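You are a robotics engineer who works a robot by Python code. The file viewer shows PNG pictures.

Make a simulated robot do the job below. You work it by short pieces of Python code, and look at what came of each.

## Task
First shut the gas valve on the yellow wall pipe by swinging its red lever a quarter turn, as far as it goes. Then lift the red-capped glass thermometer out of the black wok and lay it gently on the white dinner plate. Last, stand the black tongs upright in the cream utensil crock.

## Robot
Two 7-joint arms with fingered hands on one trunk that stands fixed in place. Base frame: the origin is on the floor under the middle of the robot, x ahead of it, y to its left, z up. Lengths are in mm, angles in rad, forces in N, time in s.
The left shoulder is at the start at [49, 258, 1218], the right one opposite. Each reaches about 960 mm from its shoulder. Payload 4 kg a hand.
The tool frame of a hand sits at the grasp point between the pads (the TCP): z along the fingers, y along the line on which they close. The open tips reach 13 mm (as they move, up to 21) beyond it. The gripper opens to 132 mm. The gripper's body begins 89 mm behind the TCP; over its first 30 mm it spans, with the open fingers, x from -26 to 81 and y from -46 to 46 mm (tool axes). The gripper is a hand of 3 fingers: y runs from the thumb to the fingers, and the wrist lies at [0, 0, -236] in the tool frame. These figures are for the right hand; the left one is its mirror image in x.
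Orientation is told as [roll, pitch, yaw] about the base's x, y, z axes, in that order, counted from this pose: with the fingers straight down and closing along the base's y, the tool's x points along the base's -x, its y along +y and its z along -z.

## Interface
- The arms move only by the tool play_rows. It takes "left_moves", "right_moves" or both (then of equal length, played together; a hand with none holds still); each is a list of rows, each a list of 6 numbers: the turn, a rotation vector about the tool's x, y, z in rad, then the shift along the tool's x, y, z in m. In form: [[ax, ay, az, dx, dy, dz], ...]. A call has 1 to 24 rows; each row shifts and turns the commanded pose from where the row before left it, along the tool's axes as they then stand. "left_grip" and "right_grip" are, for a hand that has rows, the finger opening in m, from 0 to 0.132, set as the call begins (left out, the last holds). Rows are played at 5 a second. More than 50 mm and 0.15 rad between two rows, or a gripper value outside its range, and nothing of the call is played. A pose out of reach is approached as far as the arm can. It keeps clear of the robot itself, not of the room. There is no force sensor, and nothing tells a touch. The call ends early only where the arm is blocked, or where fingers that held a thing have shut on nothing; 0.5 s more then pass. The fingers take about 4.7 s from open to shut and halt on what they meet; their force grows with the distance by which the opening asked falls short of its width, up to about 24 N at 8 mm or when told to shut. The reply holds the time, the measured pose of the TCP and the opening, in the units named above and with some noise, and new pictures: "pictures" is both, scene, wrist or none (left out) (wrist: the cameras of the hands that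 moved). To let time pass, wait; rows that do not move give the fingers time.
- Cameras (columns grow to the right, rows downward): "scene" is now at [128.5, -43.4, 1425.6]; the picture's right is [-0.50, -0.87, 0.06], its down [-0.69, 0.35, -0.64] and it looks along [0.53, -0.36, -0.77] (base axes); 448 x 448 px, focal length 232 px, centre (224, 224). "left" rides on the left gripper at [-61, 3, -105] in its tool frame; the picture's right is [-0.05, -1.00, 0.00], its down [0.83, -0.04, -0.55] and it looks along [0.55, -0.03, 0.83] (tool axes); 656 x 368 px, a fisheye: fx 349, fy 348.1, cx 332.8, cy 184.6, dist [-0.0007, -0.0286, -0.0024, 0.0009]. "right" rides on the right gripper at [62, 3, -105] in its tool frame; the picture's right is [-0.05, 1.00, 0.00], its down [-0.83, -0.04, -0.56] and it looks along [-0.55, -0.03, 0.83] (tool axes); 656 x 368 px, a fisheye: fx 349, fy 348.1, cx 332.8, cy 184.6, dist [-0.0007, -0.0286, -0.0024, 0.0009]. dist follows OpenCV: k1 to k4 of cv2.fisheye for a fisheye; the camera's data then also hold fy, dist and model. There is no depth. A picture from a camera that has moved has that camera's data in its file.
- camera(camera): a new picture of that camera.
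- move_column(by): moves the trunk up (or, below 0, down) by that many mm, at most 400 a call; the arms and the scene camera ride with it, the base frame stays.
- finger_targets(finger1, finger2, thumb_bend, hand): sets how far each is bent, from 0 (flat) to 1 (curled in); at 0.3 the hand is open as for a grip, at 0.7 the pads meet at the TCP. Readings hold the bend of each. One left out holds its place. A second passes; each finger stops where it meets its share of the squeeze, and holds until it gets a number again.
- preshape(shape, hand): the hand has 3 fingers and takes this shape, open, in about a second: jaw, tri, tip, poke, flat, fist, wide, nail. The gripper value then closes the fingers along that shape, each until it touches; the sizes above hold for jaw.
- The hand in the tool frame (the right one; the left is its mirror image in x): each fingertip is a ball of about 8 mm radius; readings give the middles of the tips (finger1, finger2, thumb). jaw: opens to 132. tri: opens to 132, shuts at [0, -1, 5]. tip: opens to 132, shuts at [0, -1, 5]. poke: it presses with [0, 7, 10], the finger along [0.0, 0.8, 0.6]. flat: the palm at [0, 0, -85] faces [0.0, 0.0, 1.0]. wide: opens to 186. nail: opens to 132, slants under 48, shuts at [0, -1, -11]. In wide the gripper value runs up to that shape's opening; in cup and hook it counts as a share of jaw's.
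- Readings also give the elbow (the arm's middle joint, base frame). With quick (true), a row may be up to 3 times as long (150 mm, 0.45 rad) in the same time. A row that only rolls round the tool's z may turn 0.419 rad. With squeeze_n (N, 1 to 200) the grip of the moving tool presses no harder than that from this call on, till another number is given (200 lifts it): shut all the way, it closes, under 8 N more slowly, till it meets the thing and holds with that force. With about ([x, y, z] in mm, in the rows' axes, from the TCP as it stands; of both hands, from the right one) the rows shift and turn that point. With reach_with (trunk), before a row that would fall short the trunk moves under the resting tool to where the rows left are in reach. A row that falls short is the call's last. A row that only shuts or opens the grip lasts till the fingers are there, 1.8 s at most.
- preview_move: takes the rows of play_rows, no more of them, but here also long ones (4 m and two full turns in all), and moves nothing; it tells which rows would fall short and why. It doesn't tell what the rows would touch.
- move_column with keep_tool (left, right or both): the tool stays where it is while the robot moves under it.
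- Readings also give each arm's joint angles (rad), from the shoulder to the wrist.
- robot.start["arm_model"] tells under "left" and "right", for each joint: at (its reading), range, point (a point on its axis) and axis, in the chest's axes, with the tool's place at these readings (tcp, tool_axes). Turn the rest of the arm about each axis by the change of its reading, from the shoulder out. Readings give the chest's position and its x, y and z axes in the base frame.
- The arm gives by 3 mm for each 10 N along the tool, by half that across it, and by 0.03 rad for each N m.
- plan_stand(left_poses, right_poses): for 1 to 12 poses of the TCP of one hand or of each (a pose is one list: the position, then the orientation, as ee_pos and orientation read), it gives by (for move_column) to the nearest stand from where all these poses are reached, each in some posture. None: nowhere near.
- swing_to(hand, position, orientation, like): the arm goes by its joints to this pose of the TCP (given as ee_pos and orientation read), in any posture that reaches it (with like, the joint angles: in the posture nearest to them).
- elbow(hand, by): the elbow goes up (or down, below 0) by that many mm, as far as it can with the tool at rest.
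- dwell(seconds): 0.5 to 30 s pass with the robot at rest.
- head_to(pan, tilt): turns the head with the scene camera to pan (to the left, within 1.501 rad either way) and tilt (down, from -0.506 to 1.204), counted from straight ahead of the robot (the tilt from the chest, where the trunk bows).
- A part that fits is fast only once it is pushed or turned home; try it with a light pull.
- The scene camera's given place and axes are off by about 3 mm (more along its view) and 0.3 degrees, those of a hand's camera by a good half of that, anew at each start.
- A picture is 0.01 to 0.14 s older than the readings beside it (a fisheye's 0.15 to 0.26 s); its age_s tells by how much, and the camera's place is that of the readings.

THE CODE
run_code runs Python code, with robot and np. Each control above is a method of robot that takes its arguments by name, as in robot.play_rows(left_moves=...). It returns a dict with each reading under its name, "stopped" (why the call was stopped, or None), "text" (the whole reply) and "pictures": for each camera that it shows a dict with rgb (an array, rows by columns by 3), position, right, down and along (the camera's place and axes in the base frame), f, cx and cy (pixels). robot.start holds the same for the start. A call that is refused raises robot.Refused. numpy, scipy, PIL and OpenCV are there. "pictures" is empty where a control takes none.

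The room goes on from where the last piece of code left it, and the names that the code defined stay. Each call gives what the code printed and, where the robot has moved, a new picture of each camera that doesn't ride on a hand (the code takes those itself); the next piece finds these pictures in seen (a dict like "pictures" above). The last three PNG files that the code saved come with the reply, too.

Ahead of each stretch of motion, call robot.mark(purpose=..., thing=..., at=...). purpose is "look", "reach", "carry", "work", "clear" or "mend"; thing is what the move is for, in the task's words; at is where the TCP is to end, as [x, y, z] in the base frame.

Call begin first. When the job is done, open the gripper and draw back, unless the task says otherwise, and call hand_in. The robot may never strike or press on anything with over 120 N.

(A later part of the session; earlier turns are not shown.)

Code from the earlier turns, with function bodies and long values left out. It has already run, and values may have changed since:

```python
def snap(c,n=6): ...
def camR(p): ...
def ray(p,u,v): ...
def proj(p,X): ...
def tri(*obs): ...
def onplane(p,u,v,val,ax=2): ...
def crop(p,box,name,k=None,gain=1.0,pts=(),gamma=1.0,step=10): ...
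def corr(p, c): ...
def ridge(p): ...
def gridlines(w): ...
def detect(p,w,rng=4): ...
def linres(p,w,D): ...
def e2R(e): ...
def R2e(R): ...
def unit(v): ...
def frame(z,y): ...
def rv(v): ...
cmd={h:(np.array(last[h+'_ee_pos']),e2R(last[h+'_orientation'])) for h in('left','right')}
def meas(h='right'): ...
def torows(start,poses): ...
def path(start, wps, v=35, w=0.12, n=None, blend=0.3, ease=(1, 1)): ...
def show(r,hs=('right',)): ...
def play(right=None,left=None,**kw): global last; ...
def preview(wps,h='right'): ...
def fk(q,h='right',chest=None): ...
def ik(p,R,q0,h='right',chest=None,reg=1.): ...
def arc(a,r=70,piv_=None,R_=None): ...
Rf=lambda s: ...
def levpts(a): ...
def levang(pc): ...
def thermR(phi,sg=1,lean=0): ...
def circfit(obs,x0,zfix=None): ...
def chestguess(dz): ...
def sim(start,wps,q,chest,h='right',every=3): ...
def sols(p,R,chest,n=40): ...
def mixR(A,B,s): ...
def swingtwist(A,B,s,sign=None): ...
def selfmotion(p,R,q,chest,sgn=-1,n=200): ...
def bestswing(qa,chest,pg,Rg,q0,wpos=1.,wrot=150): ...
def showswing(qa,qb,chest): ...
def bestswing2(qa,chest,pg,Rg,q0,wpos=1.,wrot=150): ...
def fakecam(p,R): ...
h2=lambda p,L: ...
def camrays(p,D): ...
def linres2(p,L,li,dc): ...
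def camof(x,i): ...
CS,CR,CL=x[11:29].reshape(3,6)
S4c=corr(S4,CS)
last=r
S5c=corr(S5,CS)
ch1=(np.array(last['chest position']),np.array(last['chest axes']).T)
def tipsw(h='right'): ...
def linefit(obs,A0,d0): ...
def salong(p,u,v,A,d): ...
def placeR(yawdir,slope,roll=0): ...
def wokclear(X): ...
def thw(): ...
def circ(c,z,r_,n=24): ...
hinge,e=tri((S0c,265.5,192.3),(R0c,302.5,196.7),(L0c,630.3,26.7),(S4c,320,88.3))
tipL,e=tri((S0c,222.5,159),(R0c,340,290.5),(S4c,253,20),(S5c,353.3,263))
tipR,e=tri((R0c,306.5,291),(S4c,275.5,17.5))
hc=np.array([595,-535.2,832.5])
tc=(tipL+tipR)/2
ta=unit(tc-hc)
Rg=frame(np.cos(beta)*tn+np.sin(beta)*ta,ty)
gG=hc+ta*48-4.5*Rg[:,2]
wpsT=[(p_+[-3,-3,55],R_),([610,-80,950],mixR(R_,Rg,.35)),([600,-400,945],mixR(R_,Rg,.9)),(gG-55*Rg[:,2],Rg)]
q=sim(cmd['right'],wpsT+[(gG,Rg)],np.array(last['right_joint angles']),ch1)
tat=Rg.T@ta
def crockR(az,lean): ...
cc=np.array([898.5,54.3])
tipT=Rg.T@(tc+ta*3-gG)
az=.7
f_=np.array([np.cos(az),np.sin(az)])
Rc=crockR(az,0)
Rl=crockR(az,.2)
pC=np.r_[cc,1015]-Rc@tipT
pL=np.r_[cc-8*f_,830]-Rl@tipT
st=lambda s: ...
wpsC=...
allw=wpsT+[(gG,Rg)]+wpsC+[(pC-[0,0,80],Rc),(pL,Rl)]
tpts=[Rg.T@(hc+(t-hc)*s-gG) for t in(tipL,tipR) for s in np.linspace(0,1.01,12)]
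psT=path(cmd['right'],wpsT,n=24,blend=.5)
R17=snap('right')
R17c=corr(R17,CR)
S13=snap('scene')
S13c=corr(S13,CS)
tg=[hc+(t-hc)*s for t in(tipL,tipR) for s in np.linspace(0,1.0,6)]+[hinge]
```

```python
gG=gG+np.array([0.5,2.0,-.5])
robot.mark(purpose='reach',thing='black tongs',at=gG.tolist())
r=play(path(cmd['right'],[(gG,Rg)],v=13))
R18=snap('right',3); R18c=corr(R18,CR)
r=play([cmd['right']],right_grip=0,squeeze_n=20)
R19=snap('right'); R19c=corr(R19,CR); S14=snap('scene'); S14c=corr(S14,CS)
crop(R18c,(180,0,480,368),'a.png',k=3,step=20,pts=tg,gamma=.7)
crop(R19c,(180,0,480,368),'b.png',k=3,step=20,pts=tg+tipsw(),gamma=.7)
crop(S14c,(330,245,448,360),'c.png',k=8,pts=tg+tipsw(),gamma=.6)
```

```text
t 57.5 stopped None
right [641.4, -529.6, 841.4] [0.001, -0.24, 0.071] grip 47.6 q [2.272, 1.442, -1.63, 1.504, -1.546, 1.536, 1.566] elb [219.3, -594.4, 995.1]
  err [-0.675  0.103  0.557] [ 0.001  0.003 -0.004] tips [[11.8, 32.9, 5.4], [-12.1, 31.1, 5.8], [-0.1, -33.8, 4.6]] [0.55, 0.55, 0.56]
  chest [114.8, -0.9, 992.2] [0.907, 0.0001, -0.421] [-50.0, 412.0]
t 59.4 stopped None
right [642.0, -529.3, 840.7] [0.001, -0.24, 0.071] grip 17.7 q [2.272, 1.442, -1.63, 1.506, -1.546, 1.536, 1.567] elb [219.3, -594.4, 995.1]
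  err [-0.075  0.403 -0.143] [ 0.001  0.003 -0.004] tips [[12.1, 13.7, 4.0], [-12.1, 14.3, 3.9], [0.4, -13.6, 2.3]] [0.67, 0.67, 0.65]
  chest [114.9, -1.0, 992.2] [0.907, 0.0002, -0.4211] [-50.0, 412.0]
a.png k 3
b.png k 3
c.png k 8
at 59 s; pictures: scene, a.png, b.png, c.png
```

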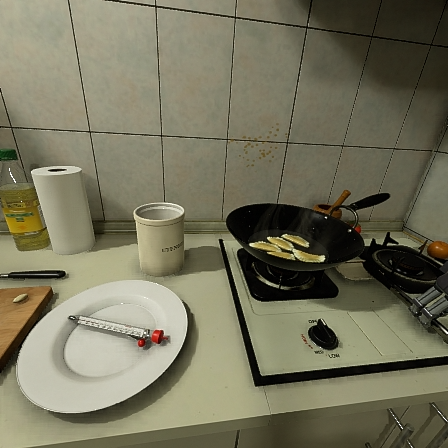

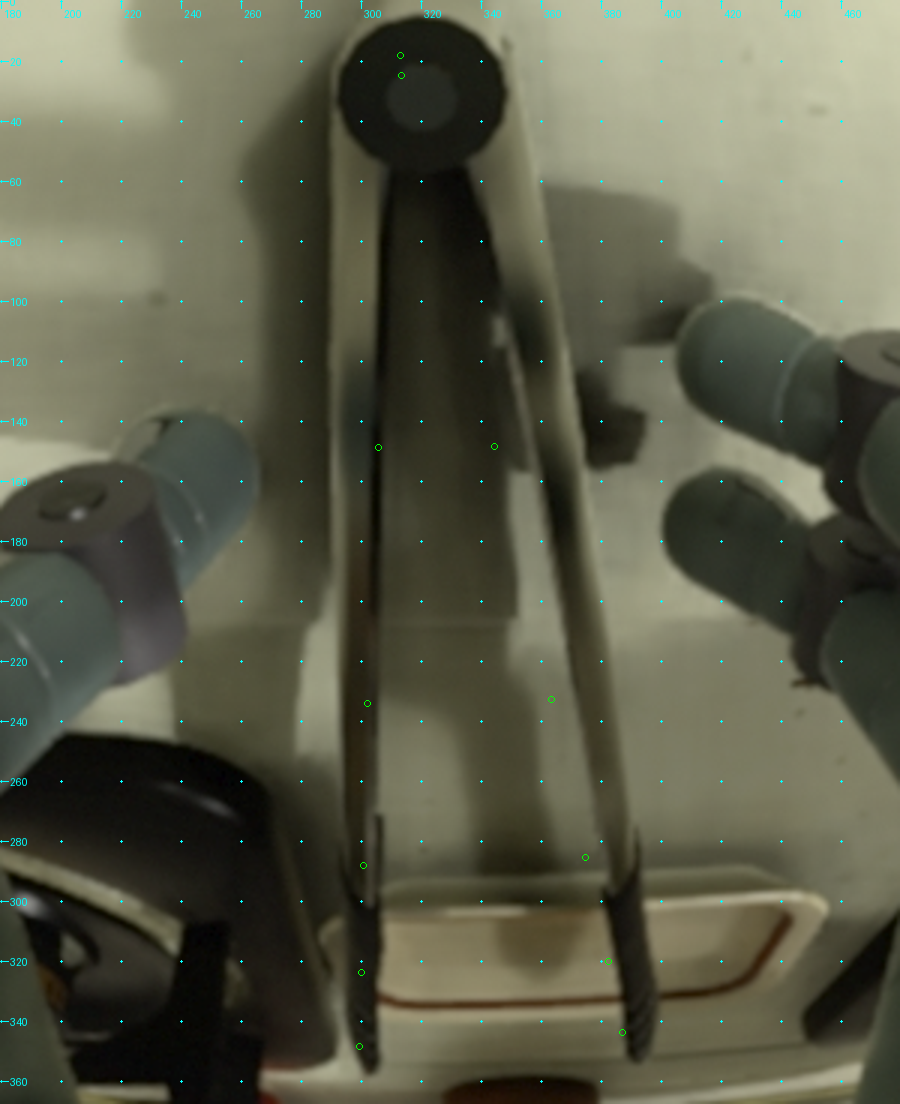

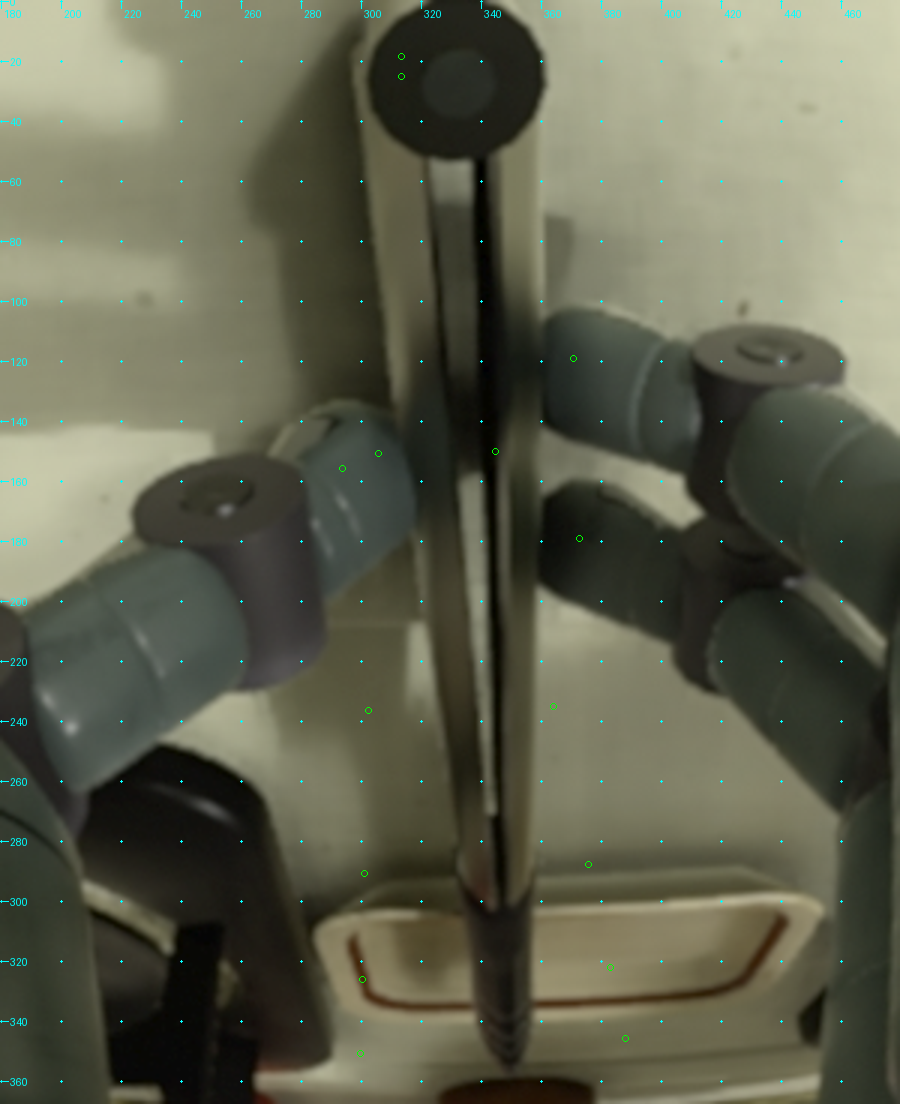

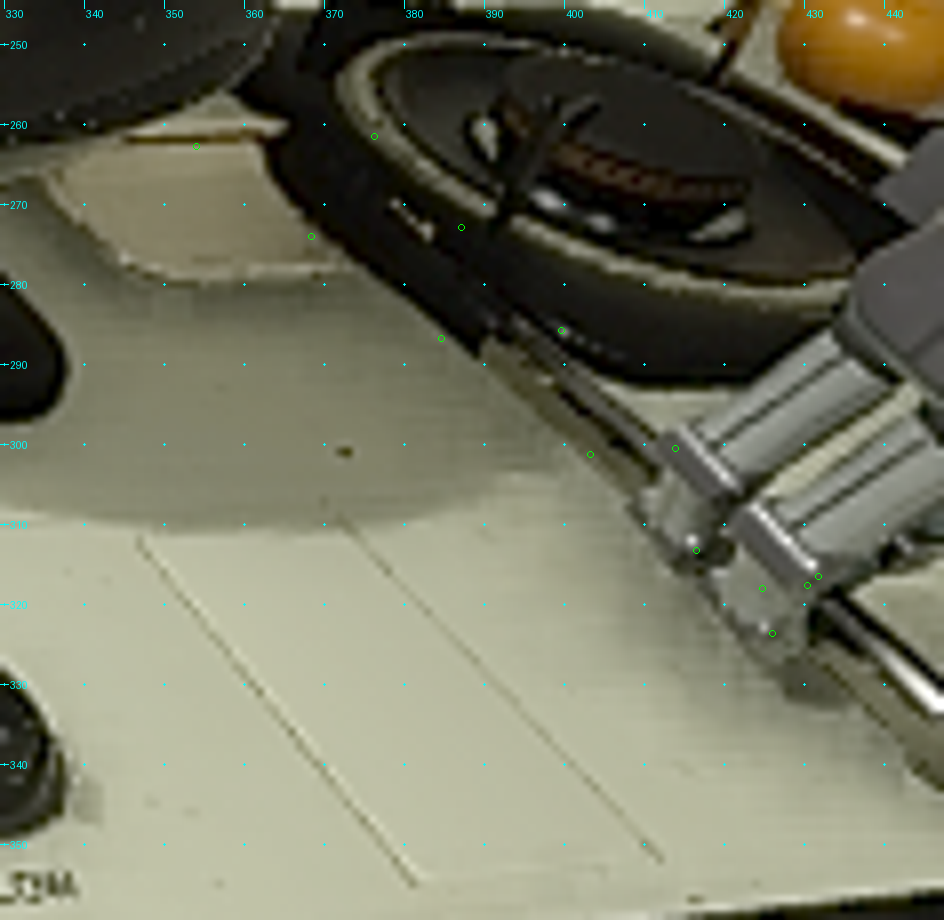

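```python
robot.mark(purpose='carry',thing='black tongs',at=pL.tolist())
r=play(path(cmd['right'],[(gG+[-10,-2,55],Rg)],v=16))
R20=snap('right'); R20c=corr(R20,CR); S15=snap('scene'); S15c=corr(S15,CS)
def tgw():
    p,R=meas(); return [p+R@(tipT-tat*s) for s in(0,50,100,150,200,240)]
crop(R20c,(180,0,480,368),'a.png',k=3,step=20,pts=tgw()+tipsw(),gamma=.7)
crop(S15c,(330,215,448,330),'b.png',k=8,pts=tgw()+tipsw(),gamma=.6)
```

```text
t 60.9 stopped None
right [631.7, -531.4, 896.7] [0.001, -0.24, 0.071] grip 14.8 q [2.428, 1.424, -1.667, 1.48, -1.534, 1.656, 1.56] elb [221.7, -591.9, 1010.6]
  err [-0.375  0.303  0.857] [ 0.001  0.003 -0.004] tips [[11.8, 13.5, 3.7], [-13.2, 13.5, 5.6], [-0.1, -14.5, 2.5]] [0.67, 0.67, 0.66]
  chest [114.8, -1.0, 992.0] [0.9069, 0.0002, -0.4213] [-50.0, 412.0]
a.png k 3
b.png k 8
at 61 s; pictures: scene, a.png, b.png
```

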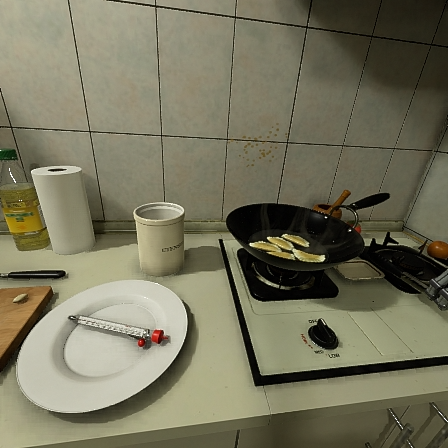

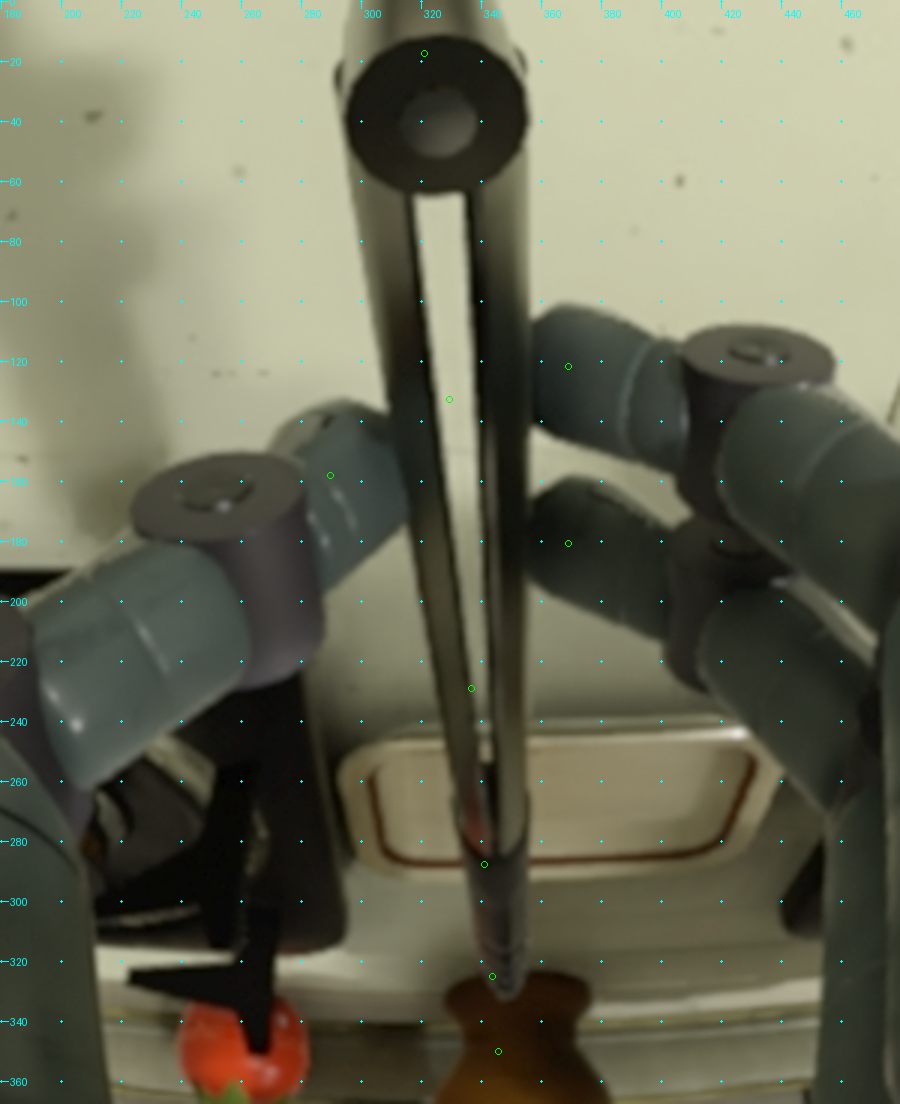

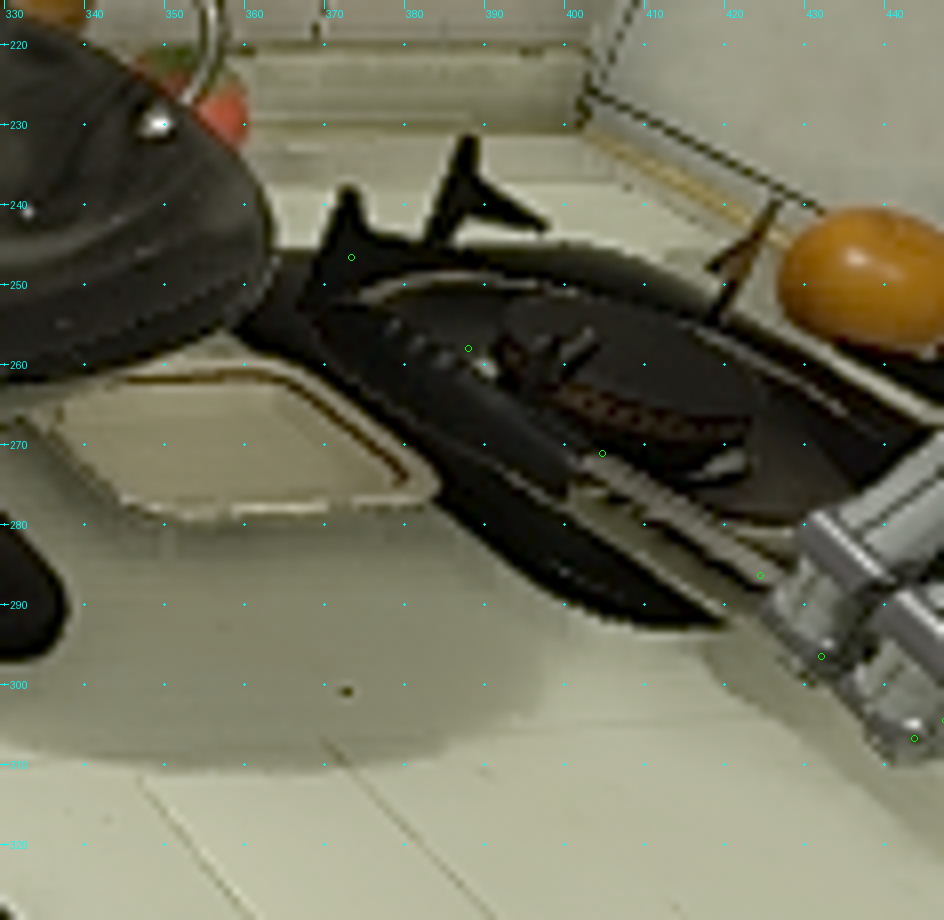

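```python
R21=snap('right'); R21c=corr(R21,CR); S16=snap('scene'); S16c=corr(S16,CS)
print(robot.camera(camera='right').get('clock'))
crop(R21c,(180,0,480,368),'a.png',k=3,step=20,pts=tipsw(),gamma=.7)
X,e=tri((R21c,349,333),(S16c,370,253.5)); p,R=meas(); print(X,e,R.T@(X-p),tipT)
X,e=tri((R21c,344,277),(S16c,401.5,274)); print(X,e,R.T@(X-p))
print('hinge',[R.T@(o+d*18.*349/w-p) for (o,d),w in[(ray(R21c,325,38.5),61/1.03)]], [R.T@(o+d*18.*349/w-[641.4,-529.6,841.4]) for (o,d),w in[(ray(R18c,320,31),56/1.03)]])
```

```text
None
a.png k 3
[ 821.389 -513.728  892.069] [[1.0, -3.7], [0.4, -1.1]] [-183.905    4.121   49.777] [-189.151    0.      33.087]
[ 726.408 -522.59   891.421] [[0.3, -1.7], [0.0, -0.4]] [-91.114   2.042  27.734]
hinge [array([41.184,  0.644,  0.691])] [array([41.654, -1.104,  8.996])]
at 61 s; pictures: a.png
```

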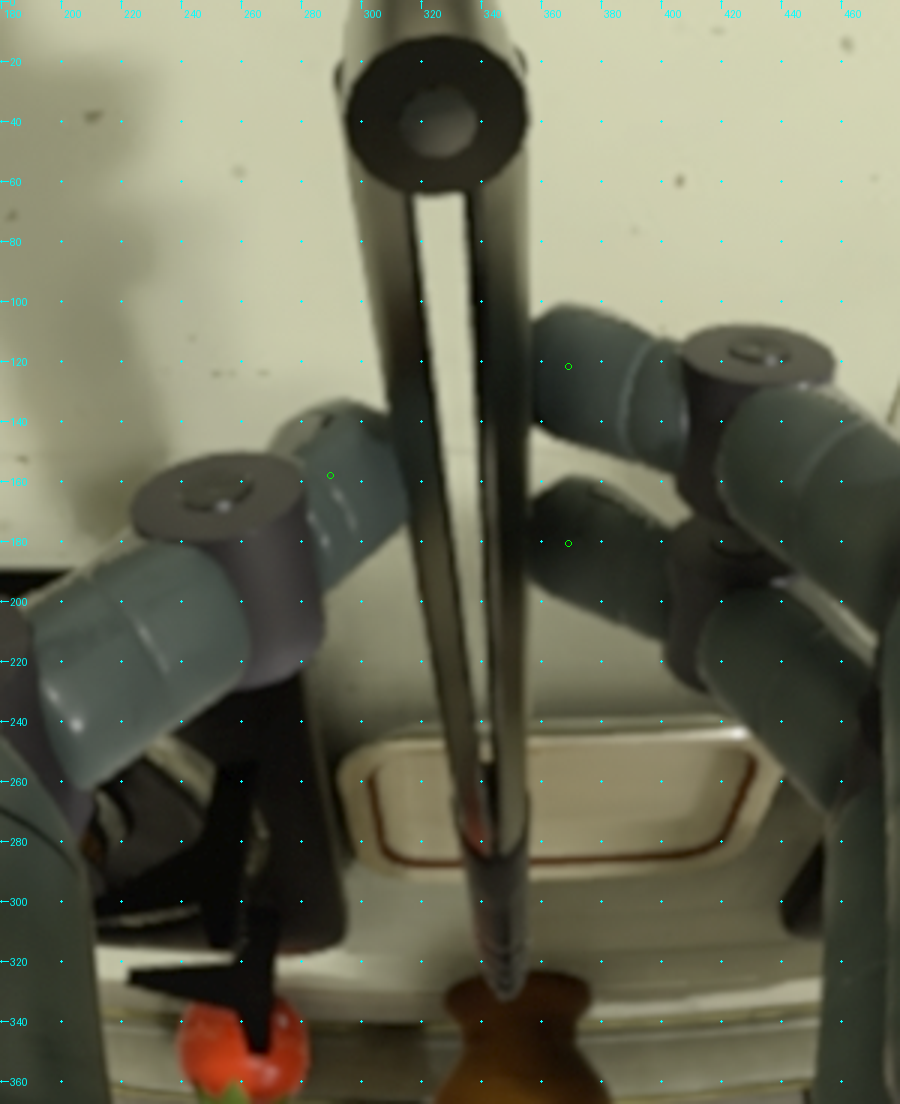

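```python
tipT=np.array([-188,4,42.]); tat=unit(tipT-[0,1,4.5])
Rc=crockR(az,0); pC=np.r_[cc,1020]-Rc@tipT
w1=[([620,-535,1000],st(.02)),([632,-495,1065],st(.19))]
w2=[([665,-400,1115],st(.37)),([730,-240,1168],st(.6)),([815,-80,1208],st(.83)),(pC,Rc)]
ps1=path(cmd['right'],w1,v=22,w=.12,blend=.5); ps2=path(ps1[-1],w2,v=45,w=.12,n=24,blend=.5)
for a,b in((cmd['right'],ps1),(ps1[-1],ps2)):
    rw=np.array(torows(a,b)); print(len(b),np.linalg.norm(rw[:,:3],axis=1).max(),np.linalg.norm(rw[:,3:],axis=1).max())
tpts=[np.array([-187,4,55.])*s for s in np.linspace(0,1,10)]
loop=np.array([[836,-448,965],[845,-458,990],[865,-462,1003],[892,-473,1005],[905,-530,1020],[915,-585,1035]])
cl=[(round(min(wokclear(p+R@t) for t in tpts)),round(min(np.linalg.norm(loop-(p+R@t),axis=1).min() for t in tpts))) for p,R in ps1+ps2]; print(cl)
tx=robot.preview_move(right_moves=torows(cmd['right'],w1+w2))['text']; print(tx)
if 'every row' in tx and min(min(c) for c in cl)>45:
    r=play(ps1)
    if last['right_grip_width']>10 and not r['stopped']:
        r=play(ps2)
    R22=snap('right'); R22c=corr(R22,CR); S17=snap('scene'); S17c=corr(S17,CS)
    ck=circ(cc,981.7,58.6)
    crop(R22c,(180,0,480,368),'a.png',k=3,step=20,pts=tgw()+tipsw()+ck,gamma=.7)
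    crop(S17c,(90,70,290,290),'b.png',k=5,pts=tgw()+tipsw()+ck,gamma=.7)
```

```text
12 0.11754887644898666 0.021550627348980826
24 0.13821610891328684 0.03280350482611079
[(90, 95), (77, 82), (65, 69), (57, 60), (52, 49), (53, 42), (61, 47), (77, 67), (91, 95), (105, 124), (116, 147), (121, 158), (125, 170), (133, 190), (141, 208), (149, 219), (155, 223), (161, 226), (167, 233), (173, 241), (176, 253), (177, 267), (177, 282), (177, 300), (175, 318), (173, 338), (169, 358), (165, 380), (160, 402), (154, 425), (151, 448), (150, 465), (155, 481), (166, 497), (179, 511), (187, 519)]
every row is in reach
right fingertips at the last pose, as now bent (base frame): [[908.0, 46.0, 1223.0], [906.0, 44.0, 1199.0], [888.0, 65.0, 1212.0]]
at 61 s; pictures: scene
```

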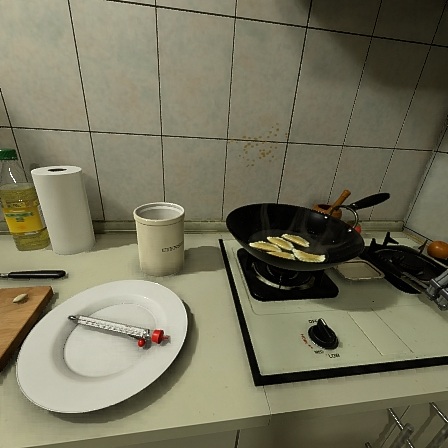

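```python
w1=[([608,-538,1005],st(.015)),([622,-500,1068],st(.19))]
ps1=path(cmd['right'],w1,v=22,w=.12,blend=.5); ps2=path(ps1[-1],w2,v=45,w=.12,n=24,blend=.5)
cl=[(round(min(wokclear(p+R@t) for t in tpts)),round(min(np.linalg.norm(loop-(p+R@t),axis=1).min() for t in tpts))) for p,R in ps1+ps2]; print(cl[:12])
robot.mark(purpose='carry',thing='black tongs',at=pL.tolist())
if min(min(c) for c in cl)>45:
    r=play(ps1)
    if last['right_grip_width']>10 and not r['stopped']:
        r=play(ps2)
    R22=snap('right'); R22c=corr(R22,CR); S17=snap('scene'); S17c=corr(S17,CS)
    ck=circ(cc,981.7,58.6)
    crop(R22c,(180,0,480,368),'a.png',k=3,step=20,pts=tgw()+tipsw()+ck,gamma=.7)
    crop(S17c,(90,70,290,290),'b.png',k=5,pts=tgw()+tipsw()+ck,gamma=.7)
```

```text
[(91, 96), (80, 85), (69, 74), (64, 68), (60, 62), (59, 55), (62, 54), (71, 62), (85, 80), (98, 105), (111, 132), (120, 154)]
t 64.1 stopped None
right [623.2, -499.3, 1068.7] [-0.173, -0.406, 0.822] grip 14.7 q [2.609, 1.318, -1.499, 1.339, -1.41, 1.827, 0.885] elb [238.0, -580.8, 1045.1]
  err [1.2 0.7 0.7] [-0.001  0.001  0.001] tips [[11.8, 13.5, 3.7], [-13.2, 13.5, 5.6], [-0.1, -14.5, 2.5]] [0.67, 0.67, 0.66]
  chest [115.7, 0.0, 992.1] [0.9065, 0.0001, -0.4223] [-50.0, 412.0]
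t 70.0 stopped None
right [895.2, 52.8, 1212.6] [-0.089, 1.372, -2.532] grip 14.6 q [2.313, 0.262, -1.276, 0.846, -1.47, 0.672, -1.662] elb [463.7, -320.7, 1086.7]
  err [ 0.711  0.589 -0.023] [ 0.001  0.002 -0.003] tips [[11.8, 13.5, 3.7], [-12.7, 13.5, 3.5], [-0.1, -14.5, 2.5]] [0.68, 0.67, 0.66]
  chest [117.5, 1.0, 991.1] [0.9054, -0.0006, -0.4245] [-50.0, 412.0]
a.png k 3
b.png k 5
at 70 s; pictures: scene, a.png, b.png
```

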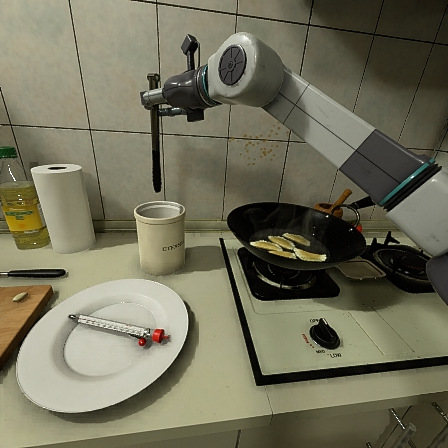

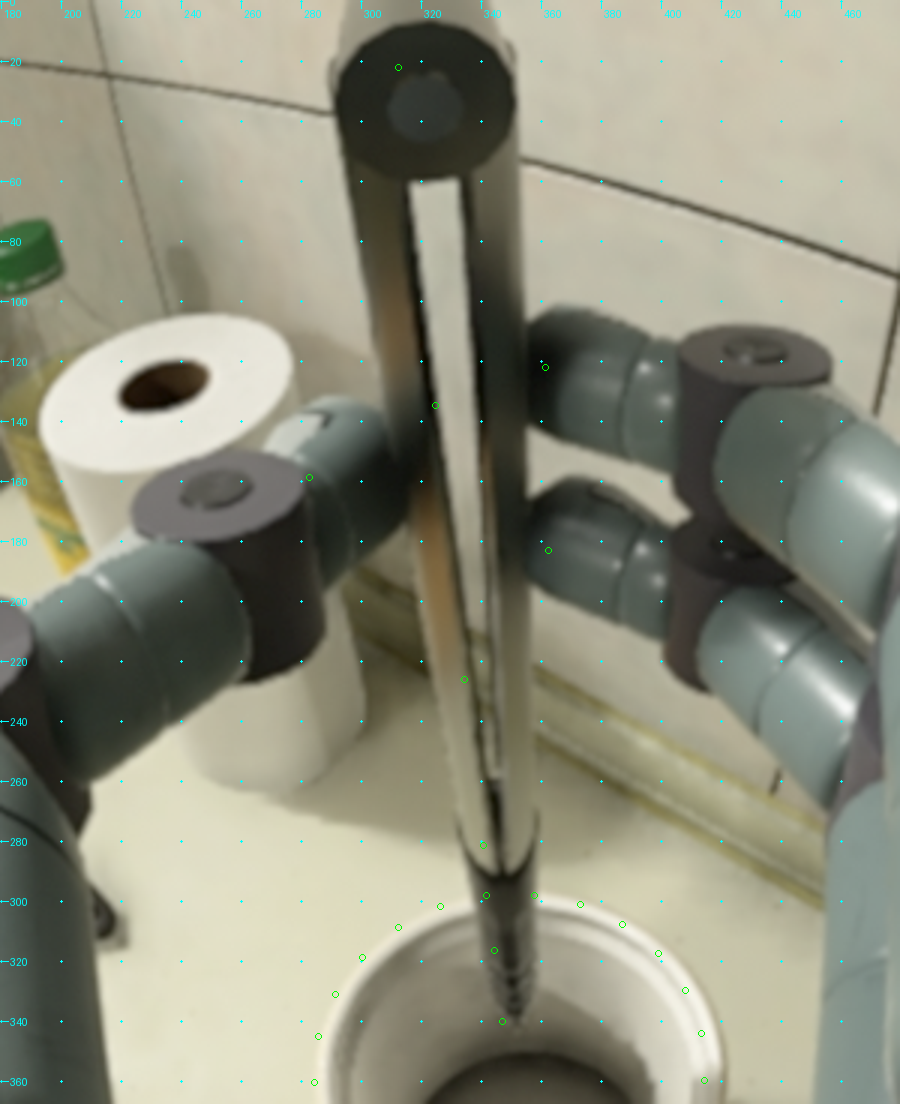

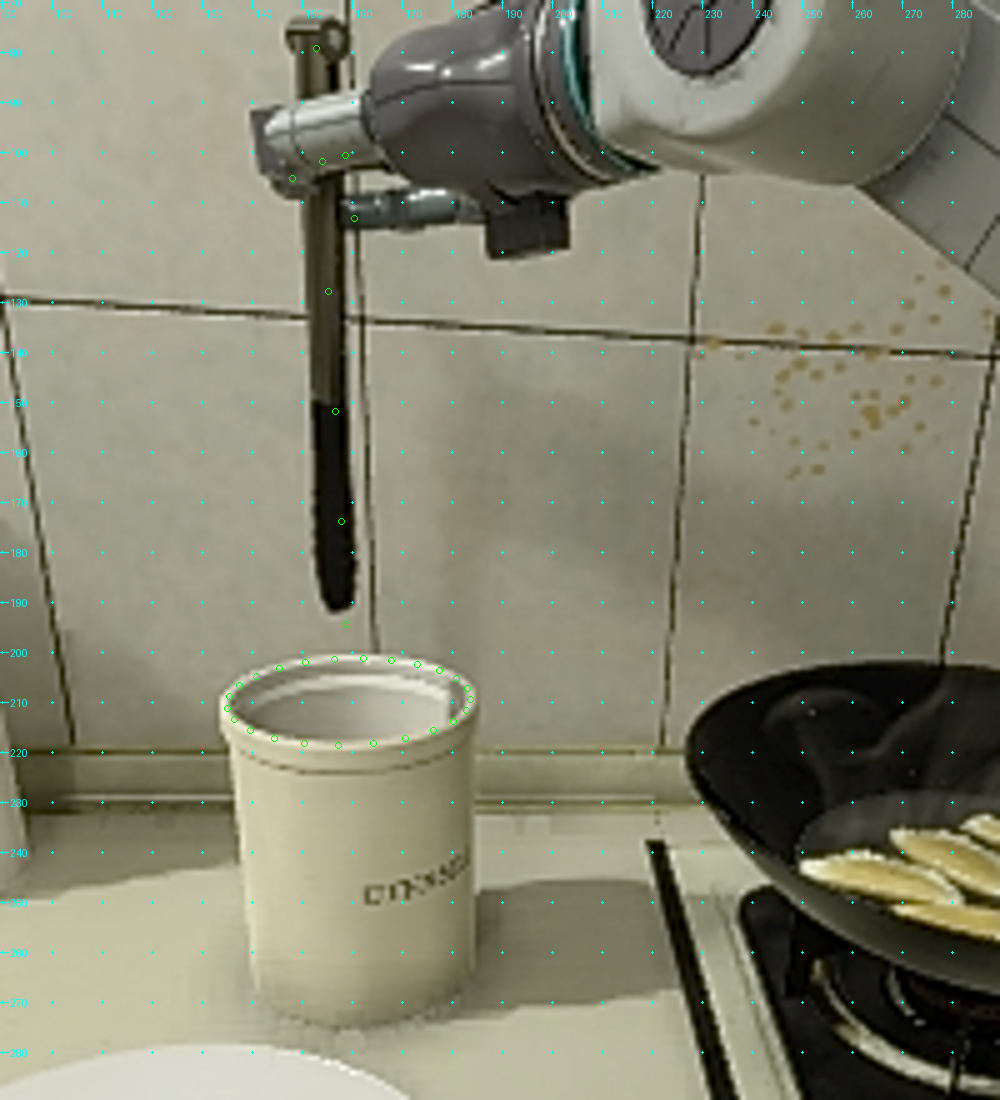

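```python
p,R=meas()
X,e=tri((R22c,351,340.5),(S17c,157,191.7)); print(X,e,R.T@(X-p),tipT)
Xh,e=tri((R22c,321.5,34),(S17c,155.8,77.5)); print(Xh,e,R.T@(Xh-p), np.linalg.norm(X-Xh))
print('crock',circfit([(R22c,*a) for a in[(287,360),(292,333),(310,311),(335,299.5),(360,298.3),(385,304.5),(407,322),(417.5,348),(418,363)]],[898,54,981.7,58],981.7))
for z in(822,826,830,835,840): X_=onplane(R22c,356,350.3,z); print(z,np.linalg.norm(X_[:2]-cc))
print('counter',tri((S5c,790/3-.5,1162/3-.5),(S4c,481/3-.5,456/3-.5)),tri((S5c,813/3-.5,1243/3-.5),(S4c,504/3-.5,503/3-.5)))
crop(R22c,(275,270,435,368),'a.png',k=7,gamma=.7)
```

```text
[ 898.893   55.01  1025.812] [[-4.2, -2.9], [1.7, 0.3]] [-182.261    3.954   40.908] [-188.    4.   42.]
[ 892.676   46.954 1261.263] [[-4.1, -5.0], [0.6, 0.8]] [ 46.635   2.008 -15.159] 235.67096004667997
crock (array([899.909,  51.972, 981.7  ,  59.313]), array([-0.6,  0.4,  0.7,  0.1, -0.9, -0. ,  0.4, -0.2,  0.2]))
822 54.26327450357533
826 53.00913188145375
830 51.75542437037355
835 50.188951529940816
840 48.623280048244496
counter (array([ 560.694, -138.911,  803.89 ]), [[0.4, -0.2], [-0.4, 0.2]]) (array([ 515.13 , -134.588,  818.541]), [[0.5, -0.2], [-0.4, 0.3]])
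a.png k 7
at 70 s; pictures: a.png
```

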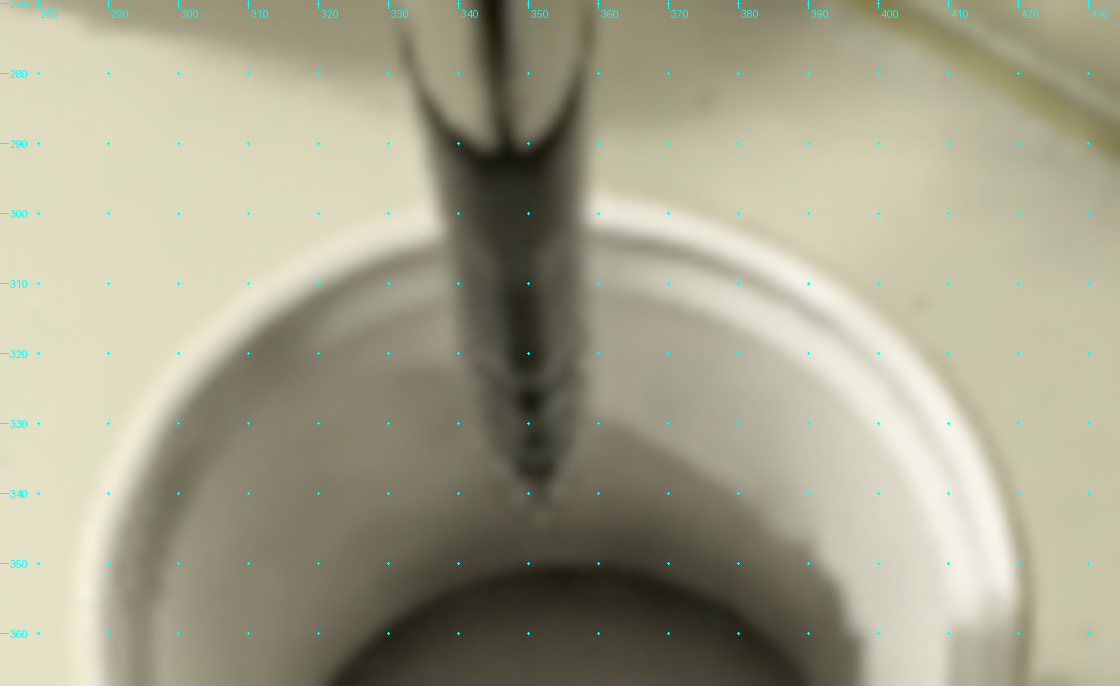

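```python
cc=np.array([899.3,53.]); tipT=np.array([-183,4,42.]); tat=unit(tipT-[0,1,4.])
Rc=crockR(az,0); Rl=crockR(az,-.15); Rm=crockR(az,-.06)
pM=np.r_[cc+4*f_,925]-Rm@tipT; pL=np.r_[cc+10*f_,830]-Rl@tipT; print(pM,pL)
ps=path(cmd['right'],[(pM,Rm),(pL+[0,0,12],Rl)],v=22,w=.05,blend=.5)+[(pL+[0,0,h],Rl) for h in(7,3,0)]
tx=robot.preview_move(right_moves=torows(cmd['right'],ps))['text']; print(tx)
if 'every row' in tx:
    robot.mark(purpose='carry',thing='black tongs',at=pL.tolist())
    r=play(ps)
    R23=snap('right'); R23c=corr(R23,CR); S18=snap('scene'); S18c=corr(S18,CS)
    crop(R23c,(180,0,480,368),'a.png',k=3,step=20,pts=tgw()+tipsw()+circ(cc,828,50),gamma=.6)
    crop(S18c,(110,150,240,285),'b.png',k=8,pts=tgw()+tipsw(),gamma=.7)
```

```text
[ 907.345   61.066 1112.654] [ 924.811   75.778 1016.234]
every row is in reach
right fingertips at the last pose, as now bent (base frame): [[940.0, 71.0, 1026.0], [934.0, 65.0, 1003.0], [918.0, 88.0, 1015.0]]
t 73.0 stopped None
right [924.1, 75.0, 1020.8] [-0.038, 1.217, -2.481] grip 14.7 q [2.11, 0.255, -1.396, 0.899, -1.527, 0.576, -1.649] elb [480.0, -315.4, 1021.3]
  err [-0.711 -0.778  4.566] [-0.001 -0.003 -0.001] tips [[11.8, 13.5, 3.7], [-12.7, 13.5, 3.5], [-0.1, -14.5, 2.5]] [0.68, 0.67, 0.66]
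  chest [115.4, 1.3, 993.2] [0.9068, -0.0006, -0.4215] [-50.0, 412.0]
a.png k 3
b.png k 8
at 73 s; pictures: scene, a.png, b.png
```

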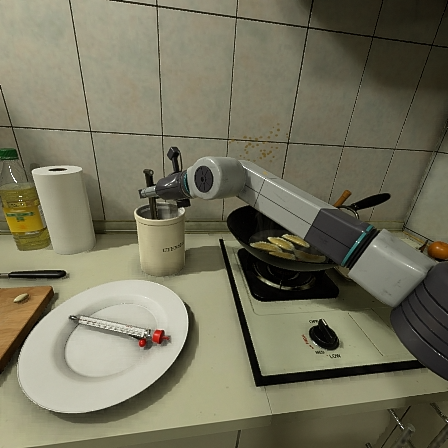

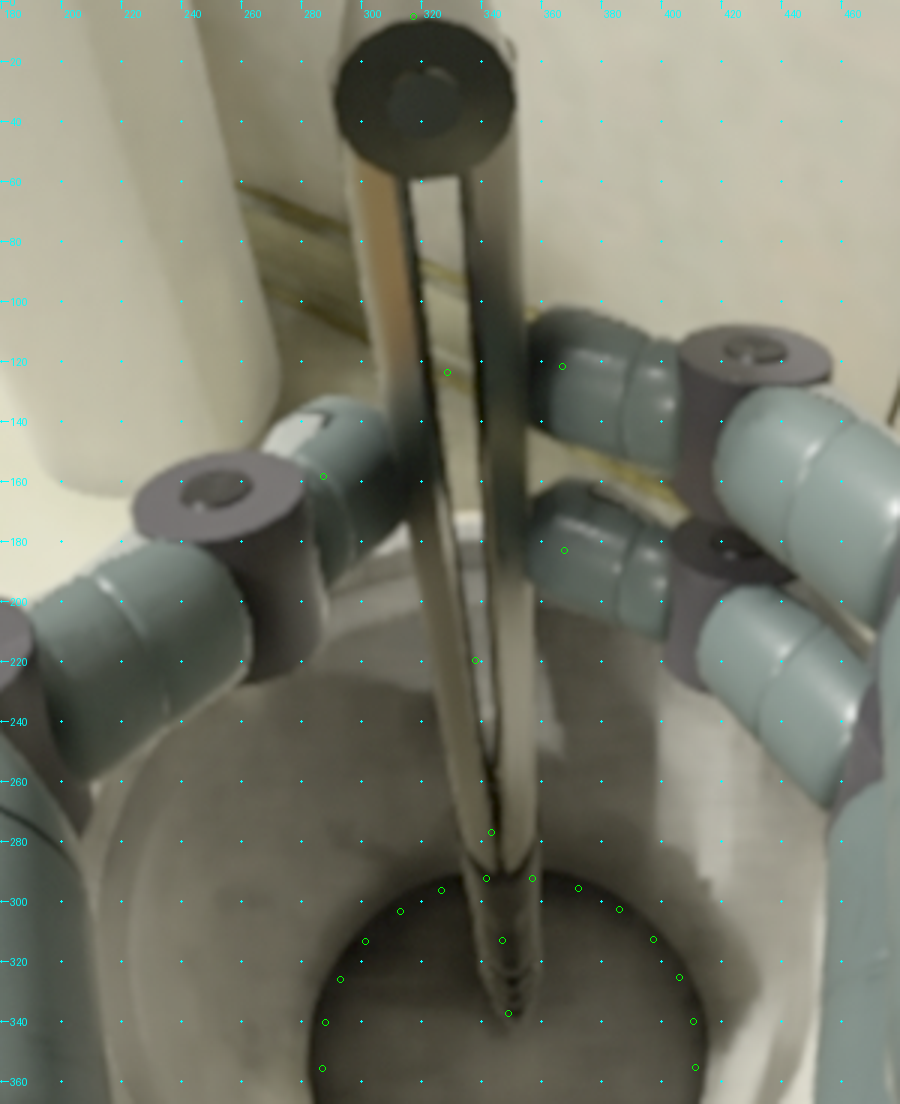

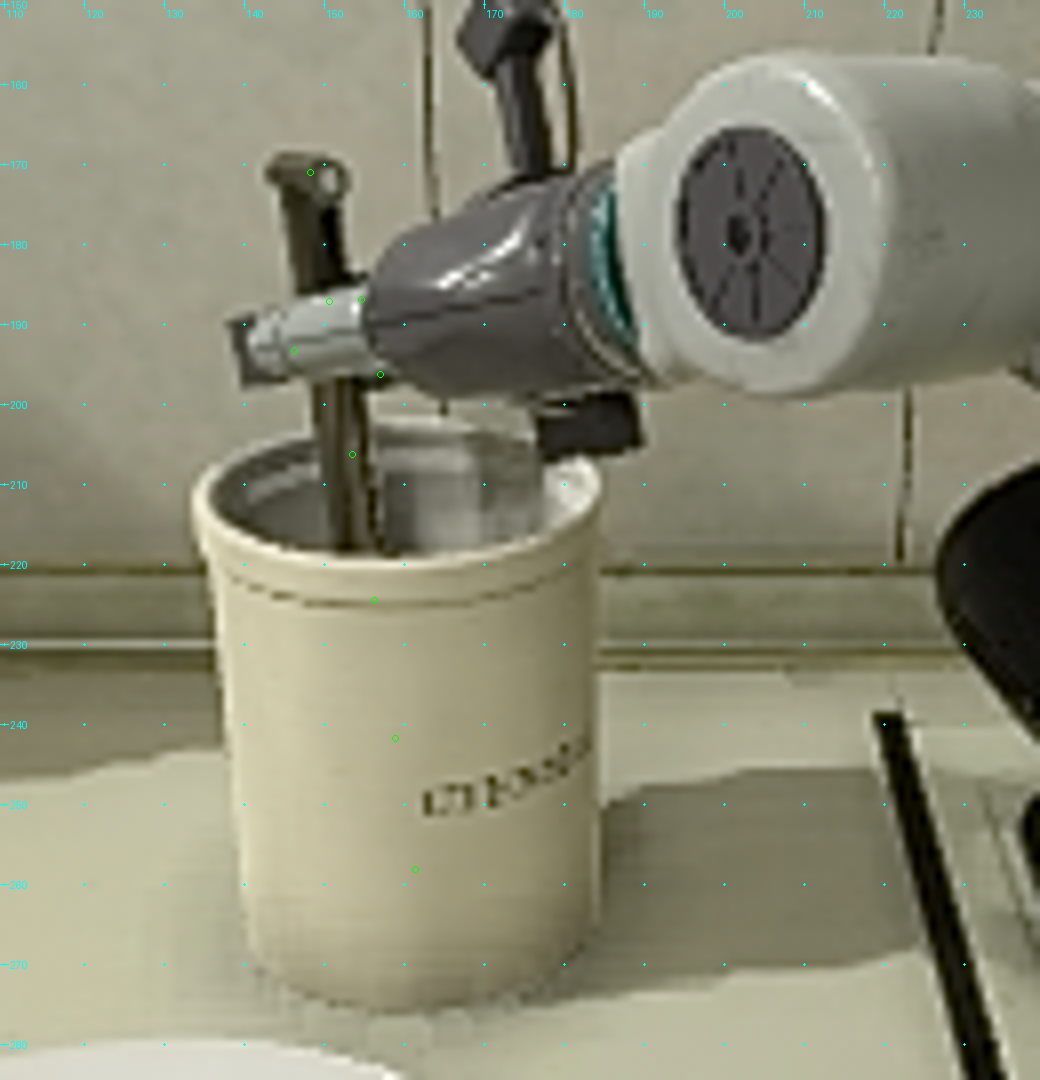

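```python
pL=pL+[0,0,-4]
robot.mark(purpose='carry',thing='black tongs',at=pL.tolist())
r=play([(pL+[0,0,2],Rl),(pL,Rl)])
R24=snap('right'); R24c=corr(R24,CR)
crop(R24c,(180,0,480,368),'a.png',k=3,step=20,pts=tgw()+tipsw()+circ(cc,828,53),gamma=.6)
```

```text
t 73.7 stopped None
right [923.9, 74.5, 1020.4] [-0.039, 1.224, -2.486] grip 14.7 q [2.105, 0.258, -1.395, 0.902, -1.527, 0.567, -1.651] elb [481.5, -317.9, 1017.7]
  err [-0.911 -1.278  8.166] [ 0.003 -0.008 -0.005] tips [[11.8, 13.5, 3.7], [-12.7, 13.5, 3.5], [-0.1, -14.5, 2.5]] [0.68, 0.67, 0.66]
  chest [115.3, 2.3, 993.1] [0.9072, -0.0006, -0.4208] [-50.0, 412.0]
a.png k 3
at 74 s; pictures: scene, a.png
```

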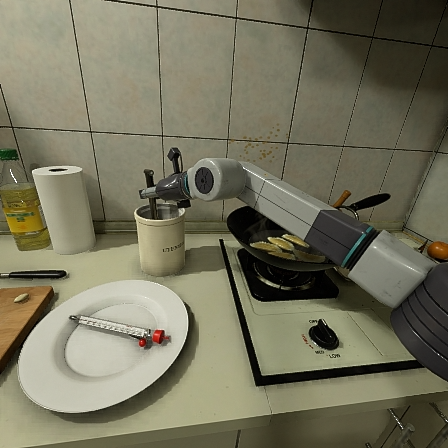

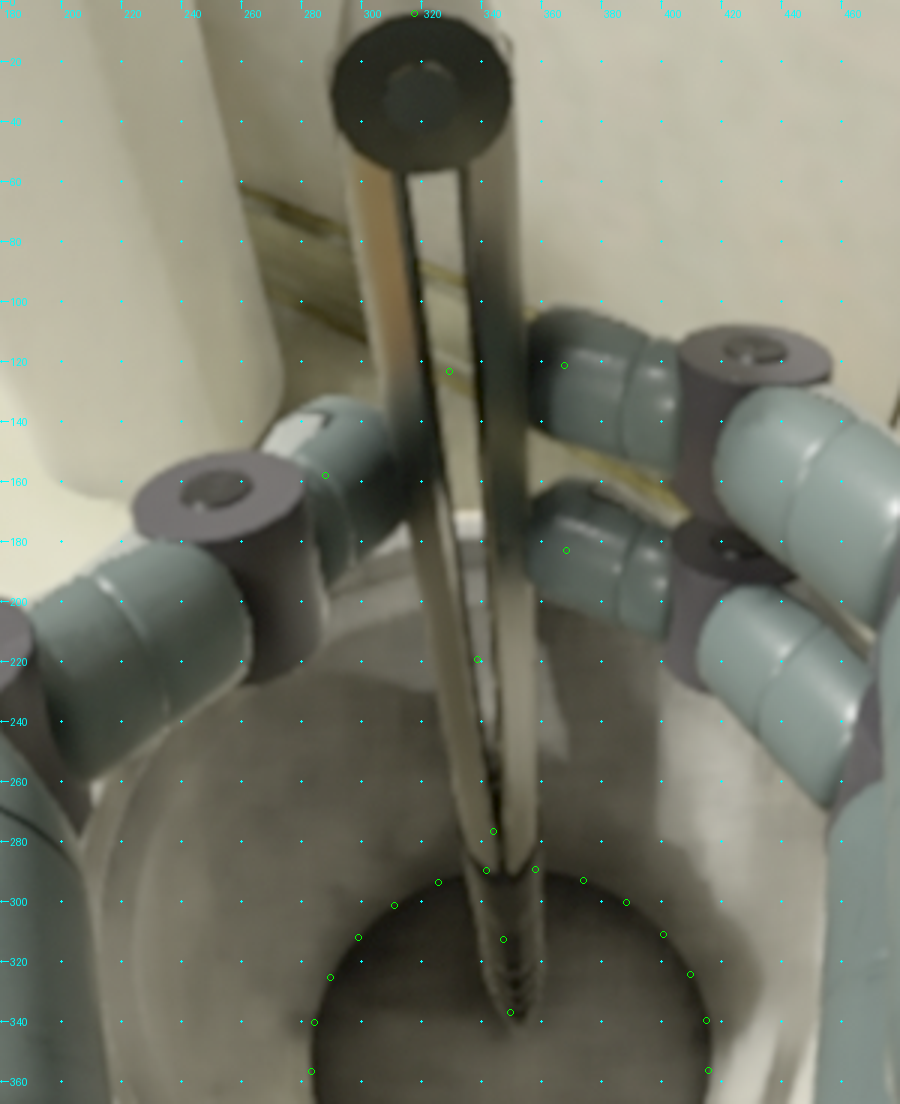

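```python
pE=pL+[0,0,7]; pEnd=np.array([735,-85,1115.])
robot.mark(purpose='clear',thing='black tongs',at=pEnd.tolist())
r=play([(pL+[0,0,4],Rl)]+[(pE,Rl)]*8,right_grip=.066)
R25=snap('right'); R25c=corr(R25,CR); S19=snap('scene'); S19c=corr(S19,CS)
crop(R25c,(150,0,510,368),'a.png',k=3,step=20,pts=tipsw(),gamma=.6)
crop(S19c,(110,150,240,285),'b.png',k=8,gamma=.7)
psE=path(cmd['right'],[(pE-70*Rl[:,2],Rl),(pEnd,Rl)],v=28,blend=.5); preview(psE)
```

```text
t 75.6 stopped None
right [924.9, 75.3, 1019.2] [-0.037, 1.211, -2.482] grip 66.1 q [2.112, 0.255, -1.396, 0.897, -1.527, 0.581, -1.649] elb [480.9, -315.7, 1020.9]
  err [ 0.089 -0.478 -0.034] [-0.005  0.002 -0.003] tips [[12.6, 40.7, 4.7], [-12.2, 42.2, 4.8], [-0.4, -41.4, 3.5]] [0.5, 0.5, 0.5]
  chest [117.1, 1.6, 991.7] [0.9063, -0.0007, -0.4226] [-50.0, 412.0]
a.png k 3
b.png k 8
every row is in reach
right fingertips at the last pose, as now bent (base frame): [[769.0, -111.0, 1124.0], [763.0, -117.0, 1101.0], [711.0, -50.0, 1114.0]]
at 76 s; pictures: scene, a.png, b.png
```

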